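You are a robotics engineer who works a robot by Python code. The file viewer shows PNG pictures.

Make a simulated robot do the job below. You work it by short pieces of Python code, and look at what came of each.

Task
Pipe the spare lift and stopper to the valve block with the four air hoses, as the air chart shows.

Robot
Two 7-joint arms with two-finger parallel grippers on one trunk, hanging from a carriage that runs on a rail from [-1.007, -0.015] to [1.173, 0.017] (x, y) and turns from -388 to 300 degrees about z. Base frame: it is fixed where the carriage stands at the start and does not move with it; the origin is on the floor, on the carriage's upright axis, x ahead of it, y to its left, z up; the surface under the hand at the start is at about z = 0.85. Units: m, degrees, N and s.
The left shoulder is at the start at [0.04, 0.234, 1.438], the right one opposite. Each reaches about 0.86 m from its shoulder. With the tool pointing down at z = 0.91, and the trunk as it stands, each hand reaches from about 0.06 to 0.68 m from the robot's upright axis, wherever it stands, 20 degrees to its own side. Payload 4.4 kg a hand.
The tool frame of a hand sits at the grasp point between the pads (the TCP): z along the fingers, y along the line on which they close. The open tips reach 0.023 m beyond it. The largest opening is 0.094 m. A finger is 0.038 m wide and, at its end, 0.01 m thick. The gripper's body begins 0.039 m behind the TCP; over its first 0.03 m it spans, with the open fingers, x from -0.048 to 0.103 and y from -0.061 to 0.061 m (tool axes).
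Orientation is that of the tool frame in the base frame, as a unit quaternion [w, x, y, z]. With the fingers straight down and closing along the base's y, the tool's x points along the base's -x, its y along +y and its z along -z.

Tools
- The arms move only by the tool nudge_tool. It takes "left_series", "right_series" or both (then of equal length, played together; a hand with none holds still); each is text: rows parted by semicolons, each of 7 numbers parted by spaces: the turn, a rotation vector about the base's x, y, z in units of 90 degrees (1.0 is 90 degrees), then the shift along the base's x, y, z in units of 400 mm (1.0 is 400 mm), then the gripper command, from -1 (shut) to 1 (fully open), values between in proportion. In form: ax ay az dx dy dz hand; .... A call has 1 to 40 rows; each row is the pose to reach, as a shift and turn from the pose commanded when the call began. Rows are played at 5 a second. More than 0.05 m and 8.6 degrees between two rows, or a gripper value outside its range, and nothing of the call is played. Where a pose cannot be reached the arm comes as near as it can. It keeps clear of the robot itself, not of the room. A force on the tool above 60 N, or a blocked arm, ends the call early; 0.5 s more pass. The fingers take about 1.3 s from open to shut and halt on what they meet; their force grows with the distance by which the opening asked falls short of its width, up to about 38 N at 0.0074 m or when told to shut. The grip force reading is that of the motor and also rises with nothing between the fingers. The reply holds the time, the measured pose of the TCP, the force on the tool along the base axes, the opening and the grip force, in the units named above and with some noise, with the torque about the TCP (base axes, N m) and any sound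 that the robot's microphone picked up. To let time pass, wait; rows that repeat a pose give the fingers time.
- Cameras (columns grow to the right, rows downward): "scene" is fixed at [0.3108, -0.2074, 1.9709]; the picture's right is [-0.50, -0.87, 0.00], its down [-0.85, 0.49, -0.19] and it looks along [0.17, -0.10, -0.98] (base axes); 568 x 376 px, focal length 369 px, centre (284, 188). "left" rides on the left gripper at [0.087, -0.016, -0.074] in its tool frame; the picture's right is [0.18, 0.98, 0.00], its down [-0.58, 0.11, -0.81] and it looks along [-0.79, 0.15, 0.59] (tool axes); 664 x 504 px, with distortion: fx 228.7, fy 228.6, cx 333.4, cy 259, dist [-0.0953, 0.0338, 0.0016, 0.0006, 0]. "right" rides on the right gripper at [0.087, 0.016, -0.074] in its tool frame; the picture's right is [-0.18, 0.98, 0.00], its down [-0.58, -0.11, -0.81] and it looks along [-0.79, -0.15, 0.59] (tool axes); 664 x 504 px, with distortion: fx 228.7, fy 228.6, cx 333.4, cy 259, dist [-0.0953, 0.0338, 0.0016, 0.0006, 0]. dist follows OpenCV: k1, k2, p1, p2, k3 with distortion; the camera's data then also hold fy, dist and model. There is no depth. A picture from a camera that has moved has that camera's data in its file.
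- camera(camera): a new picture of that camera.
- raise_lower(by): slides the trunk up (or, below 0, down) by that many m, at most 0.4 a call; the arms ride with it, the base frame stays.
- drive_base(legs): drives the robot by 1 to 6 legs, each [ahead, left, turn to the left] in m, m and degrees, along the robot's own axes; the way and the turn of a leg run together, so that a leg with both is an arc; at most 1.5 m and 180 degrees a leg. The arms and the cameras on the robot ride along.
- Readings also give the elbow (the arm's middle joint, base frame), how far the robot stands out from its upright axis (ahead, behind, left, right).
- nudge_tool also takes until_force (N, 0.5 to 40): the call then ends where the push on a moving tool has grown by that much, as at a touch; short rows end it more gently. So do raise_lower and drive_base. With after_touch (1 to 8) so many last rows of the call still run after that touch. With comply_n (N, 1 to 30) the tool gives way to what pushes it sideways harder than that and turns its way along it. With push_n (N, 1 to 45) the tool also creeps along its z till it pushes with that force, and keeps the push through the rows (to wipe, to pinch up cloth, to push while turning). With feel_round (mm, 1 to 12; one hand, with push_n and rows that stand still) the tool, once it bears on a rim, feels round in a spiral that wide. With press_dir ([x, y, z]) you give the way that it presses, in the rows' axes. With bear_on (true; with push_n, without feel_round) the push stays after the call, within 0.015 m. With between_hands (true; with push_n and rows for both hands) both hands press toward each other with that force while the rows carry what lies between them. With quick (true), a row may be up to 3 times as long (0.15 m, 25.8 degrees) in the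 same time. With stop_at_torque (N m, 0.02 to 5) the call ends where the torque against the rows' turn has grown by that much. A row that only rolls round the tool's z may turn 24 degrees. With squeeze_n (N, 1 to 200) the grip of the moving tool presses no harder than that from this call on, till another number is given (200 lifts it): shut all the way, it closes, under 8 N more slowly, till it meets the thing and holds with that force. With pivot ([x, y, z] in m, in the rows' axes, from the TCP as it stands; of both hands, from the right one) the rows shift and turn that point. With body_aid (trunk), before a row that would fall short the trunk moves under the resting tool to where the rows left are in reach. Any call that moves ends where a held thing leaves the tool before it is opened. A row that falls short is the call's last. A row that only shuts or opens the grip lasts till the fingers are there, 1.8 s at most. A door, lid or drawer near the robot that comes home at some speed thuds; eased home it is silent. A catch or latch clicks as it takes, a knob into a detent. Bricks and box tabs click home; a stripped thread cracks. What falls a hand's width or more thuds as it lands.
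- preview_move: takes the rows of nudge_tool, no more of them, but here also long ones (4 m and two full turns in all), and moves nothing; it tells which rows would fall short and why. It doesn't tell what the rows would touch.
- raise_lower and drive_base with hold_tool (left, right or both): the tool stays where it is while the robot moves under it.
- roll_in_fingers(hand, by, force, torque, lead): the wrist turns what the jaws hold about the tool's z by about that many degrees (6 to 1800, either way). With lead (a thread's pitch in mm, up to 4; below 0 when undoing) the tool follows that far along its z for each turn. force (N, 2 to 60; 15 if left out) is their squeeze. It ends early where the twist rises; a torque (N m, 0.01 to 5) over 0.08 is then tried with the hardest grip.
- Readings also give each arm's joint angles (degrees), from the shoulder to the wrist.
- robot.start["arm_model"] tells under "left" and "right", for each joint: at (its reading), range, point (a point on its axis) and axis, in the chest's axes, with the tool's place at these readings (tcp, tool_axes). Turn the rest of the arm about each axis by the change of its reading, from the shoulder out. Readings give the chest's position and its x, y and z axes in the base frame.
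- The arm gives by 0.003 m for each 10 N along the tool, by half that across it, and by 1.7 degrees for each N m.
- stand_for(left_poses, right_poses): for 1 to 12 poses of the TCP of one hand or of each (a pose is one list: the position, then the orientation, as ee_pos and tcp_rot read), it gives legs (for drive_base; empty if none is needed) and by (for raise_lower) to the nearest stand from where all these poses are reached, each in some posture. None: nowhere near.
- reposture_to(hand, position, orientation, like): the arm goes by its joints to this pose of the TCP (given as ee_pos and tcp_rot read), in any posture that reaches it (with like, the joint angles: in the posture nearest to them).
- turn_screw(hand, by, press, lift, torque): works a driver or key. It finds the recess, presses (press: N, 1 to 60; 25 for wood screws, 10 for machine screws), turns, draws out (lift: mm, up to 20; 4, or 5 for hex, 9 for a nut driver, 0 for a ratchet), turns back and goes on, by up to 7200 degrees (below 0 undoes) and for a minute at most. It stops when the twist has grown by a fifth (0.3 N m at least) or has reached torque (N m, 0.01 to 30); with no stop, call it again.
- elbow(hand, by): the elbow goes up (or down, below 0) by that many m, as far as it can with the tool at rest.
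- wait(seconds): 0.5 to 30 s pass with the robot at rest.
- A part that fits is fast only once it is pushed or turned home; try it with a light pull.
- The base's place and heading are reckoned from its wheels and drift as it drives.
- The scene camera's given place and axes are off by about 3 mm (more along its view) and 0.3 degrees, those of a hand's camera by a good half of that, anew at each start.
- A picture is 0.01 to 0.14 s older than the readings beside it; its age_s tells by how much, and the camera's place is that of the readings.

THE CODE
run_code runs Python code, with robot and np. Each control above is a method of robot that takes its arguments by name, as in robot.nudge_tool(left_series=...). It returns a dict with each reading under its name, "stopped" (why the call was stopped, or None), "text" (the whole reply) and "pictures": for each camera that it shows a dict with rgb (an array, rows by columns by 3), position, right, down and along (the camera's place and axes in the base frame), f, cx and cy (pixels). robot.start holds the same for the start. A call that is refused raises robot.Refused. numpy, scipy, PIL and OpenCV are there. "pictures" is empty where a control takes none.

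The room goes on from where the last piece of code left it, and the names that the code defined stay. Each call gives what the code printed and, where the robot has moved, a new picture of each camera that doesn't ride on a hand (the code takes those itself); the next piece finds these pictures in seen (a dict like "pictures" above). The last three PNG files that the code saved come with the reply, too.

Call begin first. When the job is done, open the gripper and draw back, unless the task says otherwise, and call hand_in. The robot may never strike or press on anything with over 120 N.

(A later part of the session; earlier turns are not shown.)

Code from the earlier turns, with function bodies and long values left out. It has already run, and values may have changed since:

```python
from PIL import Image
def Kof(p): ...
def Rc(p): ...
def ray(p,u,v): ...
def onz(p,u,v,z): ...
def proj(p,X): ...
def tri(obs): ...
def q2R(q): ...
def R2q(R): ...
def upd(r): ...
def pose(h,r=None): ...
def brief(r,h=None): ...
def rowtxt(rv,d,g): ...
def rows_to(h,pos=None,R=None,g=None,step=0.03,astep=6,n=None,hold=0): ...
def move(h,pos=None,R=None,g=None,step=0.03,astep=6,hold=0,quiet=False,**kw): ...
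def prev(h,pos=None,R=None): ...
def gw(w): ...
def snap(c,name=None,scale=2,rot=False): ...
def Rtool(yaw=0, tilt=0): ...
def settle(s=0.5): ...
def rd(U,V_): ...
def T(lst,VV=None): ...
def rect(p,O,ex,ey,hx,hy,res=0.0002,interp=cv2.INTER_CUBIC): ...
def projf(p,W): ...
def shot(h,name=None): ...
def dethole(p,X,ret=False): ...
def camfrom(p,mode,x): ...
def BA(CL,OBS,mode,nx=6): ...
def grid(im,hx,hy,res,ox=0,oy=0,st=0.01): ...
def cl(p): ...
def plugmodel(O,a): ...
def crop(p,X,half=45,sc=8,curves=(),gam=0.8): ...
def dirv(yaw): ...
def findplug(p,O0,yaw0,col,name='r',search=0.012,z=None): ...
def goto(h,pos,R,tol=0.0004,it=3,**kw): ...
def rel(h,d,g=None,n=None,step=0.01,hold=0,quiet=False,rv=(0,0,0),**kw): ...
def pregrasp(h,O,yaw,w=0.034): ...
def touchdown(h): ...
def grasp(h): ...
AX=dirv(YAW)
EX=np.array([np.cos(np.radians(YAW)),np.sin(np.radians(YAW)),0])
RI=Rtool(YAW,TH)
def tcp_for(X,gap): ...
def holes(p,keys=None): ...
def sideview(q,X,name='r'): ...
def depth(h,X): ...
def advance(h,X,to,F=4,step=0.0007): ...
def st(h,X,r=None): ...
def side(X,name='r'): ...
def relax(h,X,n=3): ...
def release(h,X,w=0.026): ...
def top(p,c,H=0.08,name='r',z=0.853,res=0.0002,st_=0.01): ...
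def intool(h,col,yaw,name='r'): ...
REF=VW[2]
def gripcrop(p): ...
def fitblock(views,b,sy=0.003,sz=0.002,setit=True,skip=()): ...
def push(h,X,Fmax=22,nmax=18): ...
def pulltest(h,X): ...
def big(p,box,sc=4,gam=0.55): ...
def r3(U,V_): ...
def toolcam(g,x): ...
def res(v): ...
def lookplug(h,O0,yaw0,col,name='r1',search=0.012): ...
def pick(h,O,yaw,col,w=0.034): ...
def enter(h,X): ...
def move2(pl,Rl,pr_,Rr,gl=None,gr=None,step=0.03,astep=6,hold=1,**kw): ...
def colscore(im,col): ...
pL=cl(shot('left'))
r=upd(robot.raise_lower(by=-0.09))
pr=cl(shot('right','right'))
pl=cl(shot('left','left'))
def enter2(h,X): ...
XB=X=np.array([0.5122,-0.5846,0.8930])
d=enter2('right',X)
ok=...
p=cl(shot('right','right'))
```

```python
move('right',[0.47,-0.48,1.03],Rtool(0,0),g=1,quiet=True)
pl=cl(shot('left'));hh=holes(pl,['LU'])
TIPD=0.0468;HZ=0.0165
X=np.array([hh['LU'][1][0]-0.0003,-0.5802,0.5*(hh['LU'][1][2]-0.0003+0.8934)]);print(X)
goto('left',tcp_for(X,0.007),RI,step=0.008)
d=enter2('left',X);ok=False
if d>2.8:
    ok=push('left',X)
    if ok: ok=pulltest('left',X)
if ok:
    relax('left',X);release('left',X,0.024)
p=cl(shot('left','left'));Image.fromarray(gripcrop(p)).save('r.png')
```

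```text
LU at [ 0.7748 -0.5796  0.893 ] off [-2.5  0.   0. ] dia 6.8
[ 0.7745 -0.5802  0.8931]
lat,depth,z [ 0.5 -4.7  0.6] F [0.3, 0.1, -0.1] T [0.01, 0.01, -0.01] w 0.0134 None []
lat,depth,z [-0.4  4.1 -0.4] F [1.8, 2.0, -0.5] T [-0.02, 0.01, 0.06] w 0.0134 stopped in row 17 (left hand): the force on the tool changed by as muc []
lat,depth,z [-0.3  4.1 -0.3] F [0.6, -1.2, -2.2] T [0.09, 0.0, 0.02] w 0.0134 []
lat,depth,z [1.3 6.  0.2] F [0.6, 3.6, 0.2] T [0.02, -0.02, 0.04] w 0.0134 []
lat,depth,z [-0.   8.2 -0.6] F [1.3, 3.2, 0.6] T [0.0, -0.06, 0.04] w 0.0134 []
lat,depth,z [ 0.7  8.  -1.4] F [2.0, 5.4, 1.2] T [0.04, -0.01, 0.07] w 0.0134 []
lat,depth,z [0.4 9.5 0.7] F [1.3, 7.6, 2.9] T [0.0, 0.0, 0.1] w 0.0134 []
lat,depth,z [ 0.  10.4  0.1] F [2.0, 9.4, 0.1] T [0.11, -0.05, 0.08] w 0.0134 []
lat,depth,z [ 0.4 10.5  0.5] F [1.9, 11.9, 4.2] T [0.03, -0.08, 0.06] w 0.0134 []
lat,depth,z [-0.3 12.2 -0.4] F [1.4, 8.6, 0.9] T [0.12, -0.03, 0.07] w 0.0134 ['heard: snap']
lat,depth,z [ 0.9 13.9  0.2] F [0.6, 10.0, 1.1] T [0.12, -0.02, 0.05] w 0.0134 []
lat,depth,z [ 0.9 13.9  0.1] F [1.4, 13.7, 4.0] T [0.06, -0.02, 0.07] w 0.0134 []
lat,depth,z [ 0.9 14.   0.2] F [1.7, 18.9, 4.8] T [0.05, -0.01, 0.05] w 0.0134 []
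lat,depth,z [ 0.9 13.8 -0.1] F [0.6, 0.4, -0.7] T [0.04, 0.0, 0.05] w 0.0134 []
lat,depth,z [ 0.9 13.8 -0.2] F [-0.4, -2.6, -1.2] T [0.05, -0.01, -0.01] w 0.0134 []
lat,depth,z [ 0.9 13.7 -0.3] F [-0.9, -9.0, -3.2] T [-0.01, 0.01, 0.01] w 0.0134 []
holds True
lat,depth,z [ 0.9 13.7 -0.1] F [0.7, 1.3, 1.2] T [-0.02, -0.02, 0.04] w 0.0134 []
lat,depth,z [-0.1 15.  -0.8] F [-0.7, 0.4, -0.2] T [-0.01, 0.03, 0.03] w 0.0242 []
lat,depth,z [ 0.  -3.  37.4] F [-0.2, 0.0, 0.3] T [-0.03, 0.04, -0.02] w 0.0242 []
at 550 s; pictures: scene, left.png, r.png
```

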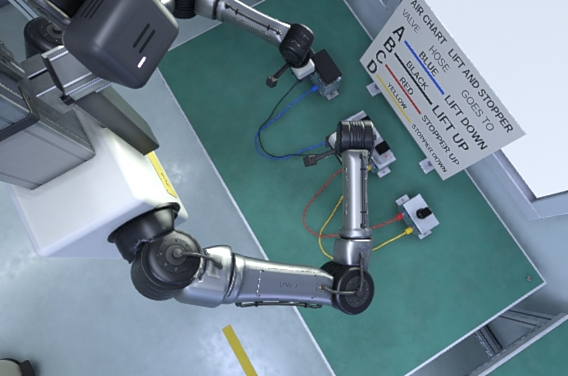

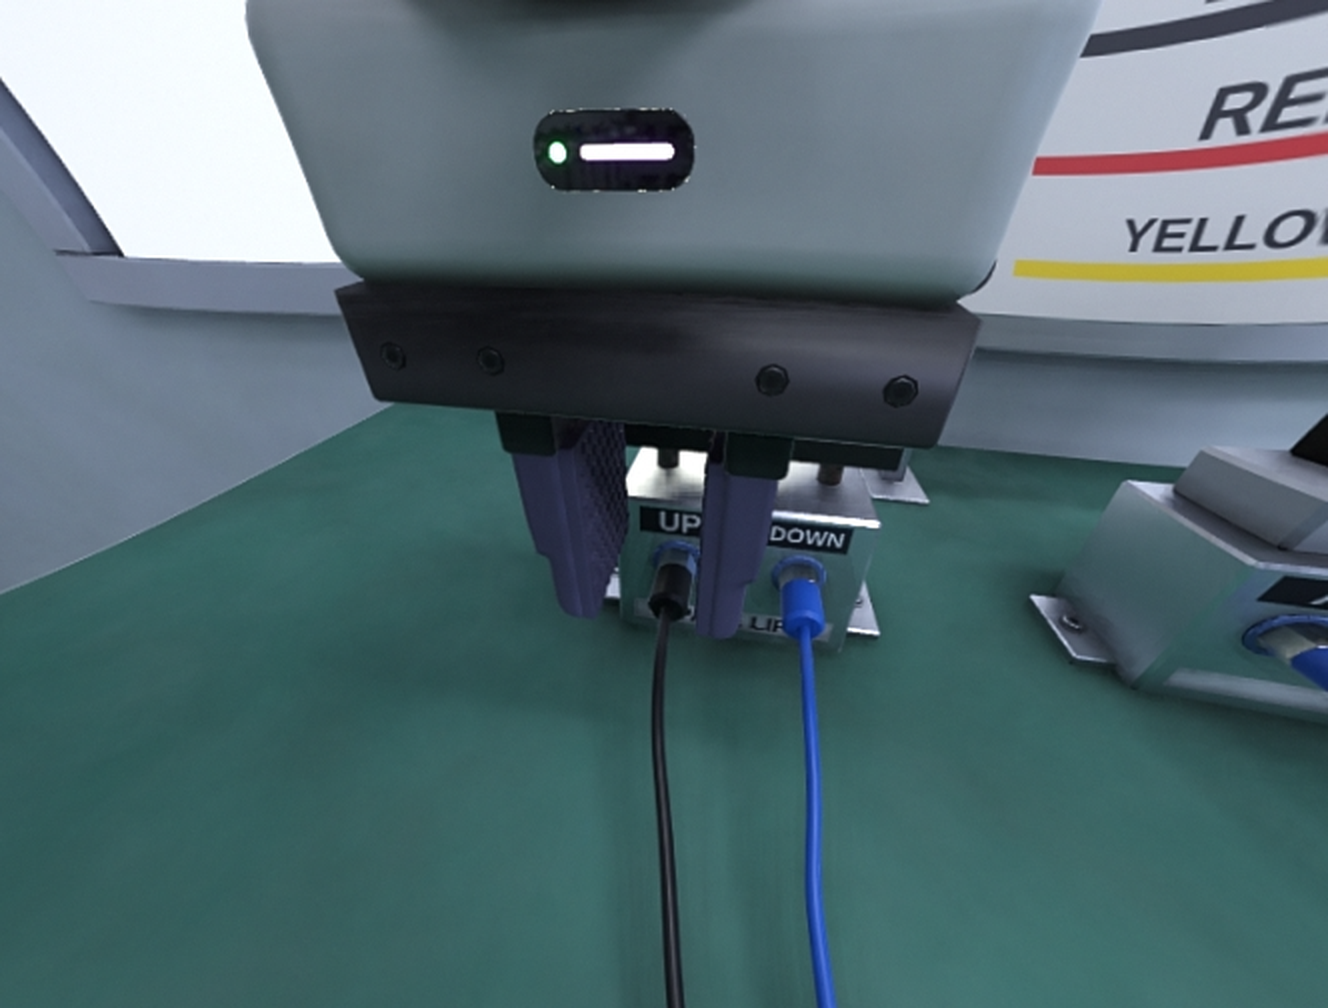

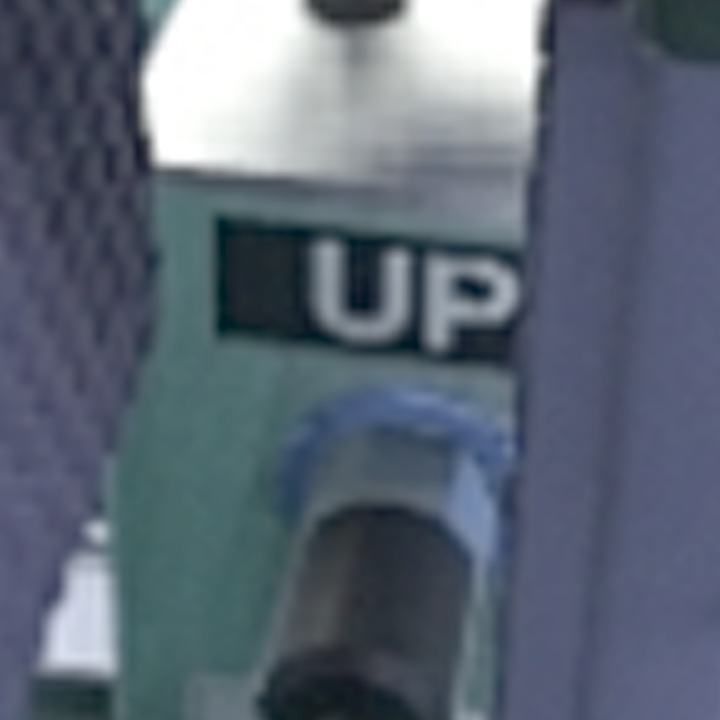

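```python
move('left',[0.79,-0.50,1.03],Rtool(0,0),g=1,quiet=True)
move('right',[0.33,-0.48,1.05],Rtool(0,0),quiet=True)
move('left',[0.70,-0.555,1.03],Rtool(-90,-8),quiet=True);a=cl(shot('left'))
move('right',[0.29,-0.53,1.03],Rtool(60,-8),quiet=True);c_=cl(shot('right'))
move('right',[0.22,-0.40,1.08],Rtool(0,0),quiet=True)
move('left',[0.52,-0.555,1.03],Rtool(-90,-8),quiet=True);b=cl(shot('left'))
ims=[rect(q,[x,-0.57,0.893],[-1,0,0],[0,1,0],0.1,0.035,0.00016) for q,x in ((a,0.75),(b,0.49),(c_,0.23))]
Image.fromarray((255*(np.vstack(ims)/255.)**0.75).astype(np.uint8)).save('r.png')
move2([0.76,-0.33,1.10],Rtool(0,0),[0.45,-0.33,1.10],Rtool(0,0))
shot('left','left');shot('right','right')
```

```text
left t 568.2 pos [0.759, -0.329, 1.101] q [-0.004, 0.708, 0.707, 0.001] F [0.6, 0.7, 0.0] T [0.01, 0.03, -0.01] w 0.0941 gf 0.1
right t 568.2 pos [0.4512, -0.3287, 1.1013] q [0.0, 0.707, 0.707, -0.004] F [-0.1, 0.6, -0.1] T [-0.01, 0.0, -0.06] w 0.0941 gf 0.0
left joints allow a turn about the tool's z of: [270.0, -80.0] | right joints allow a turn about the tool's z of: [90.0, -260.0]
at 569 s; pictures: scene, r.png, left.png, right.png
```

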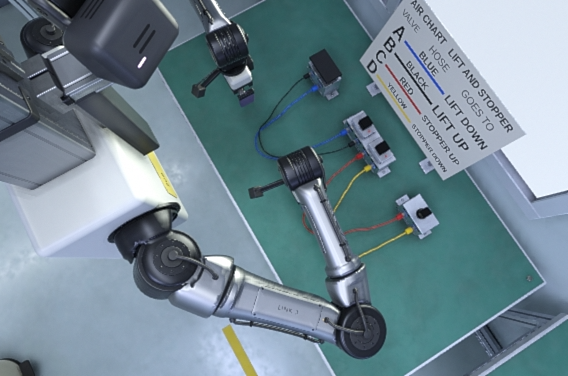

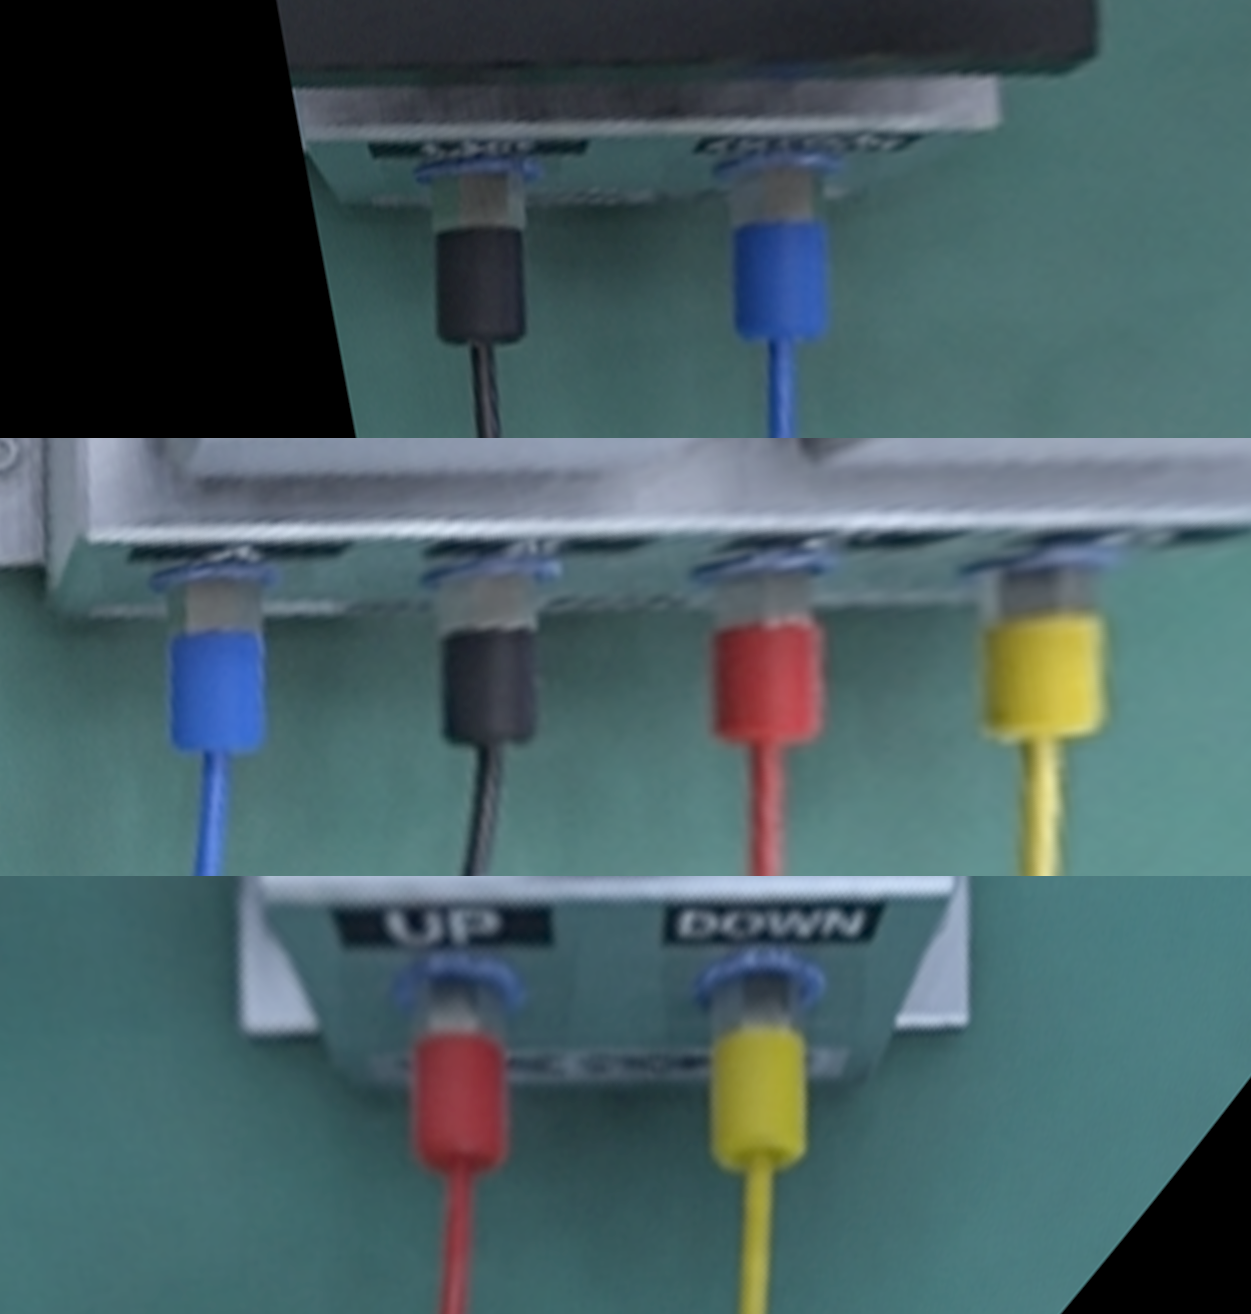

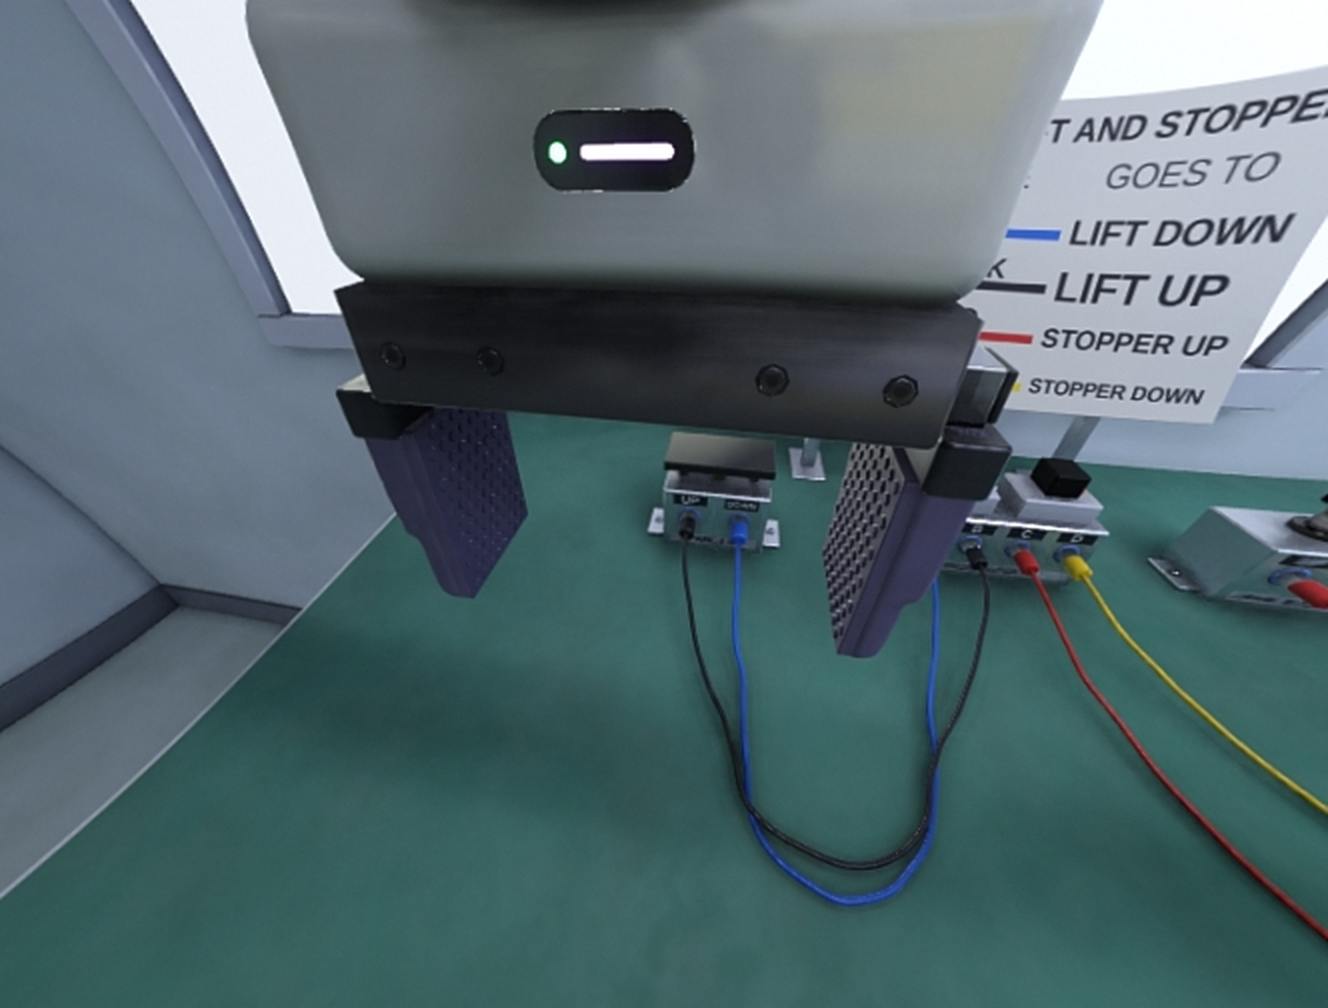

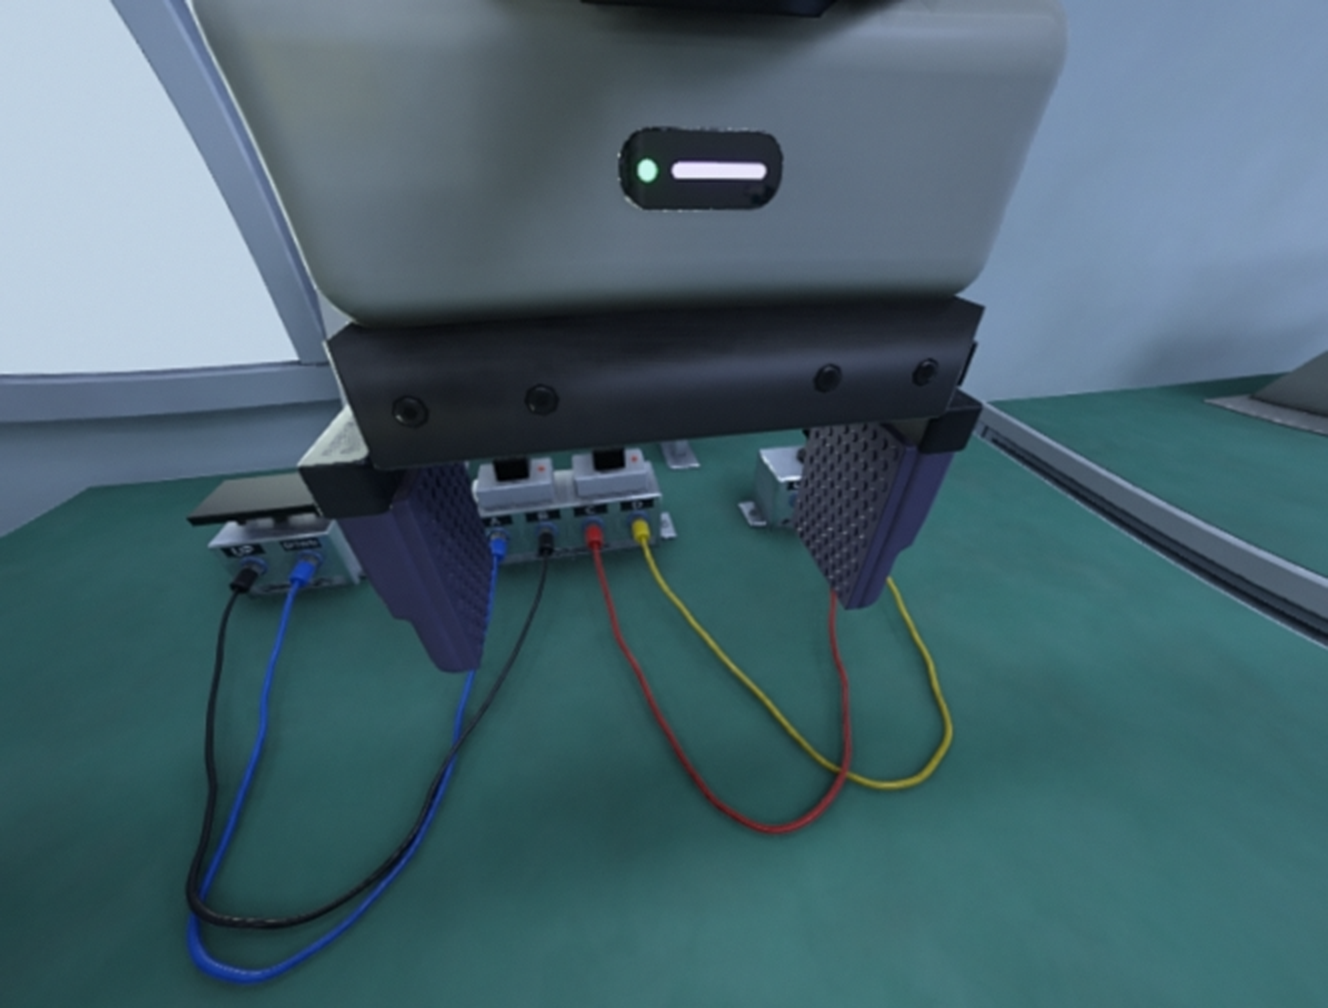

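Request:
hand_in()

```text
Handed in.
```

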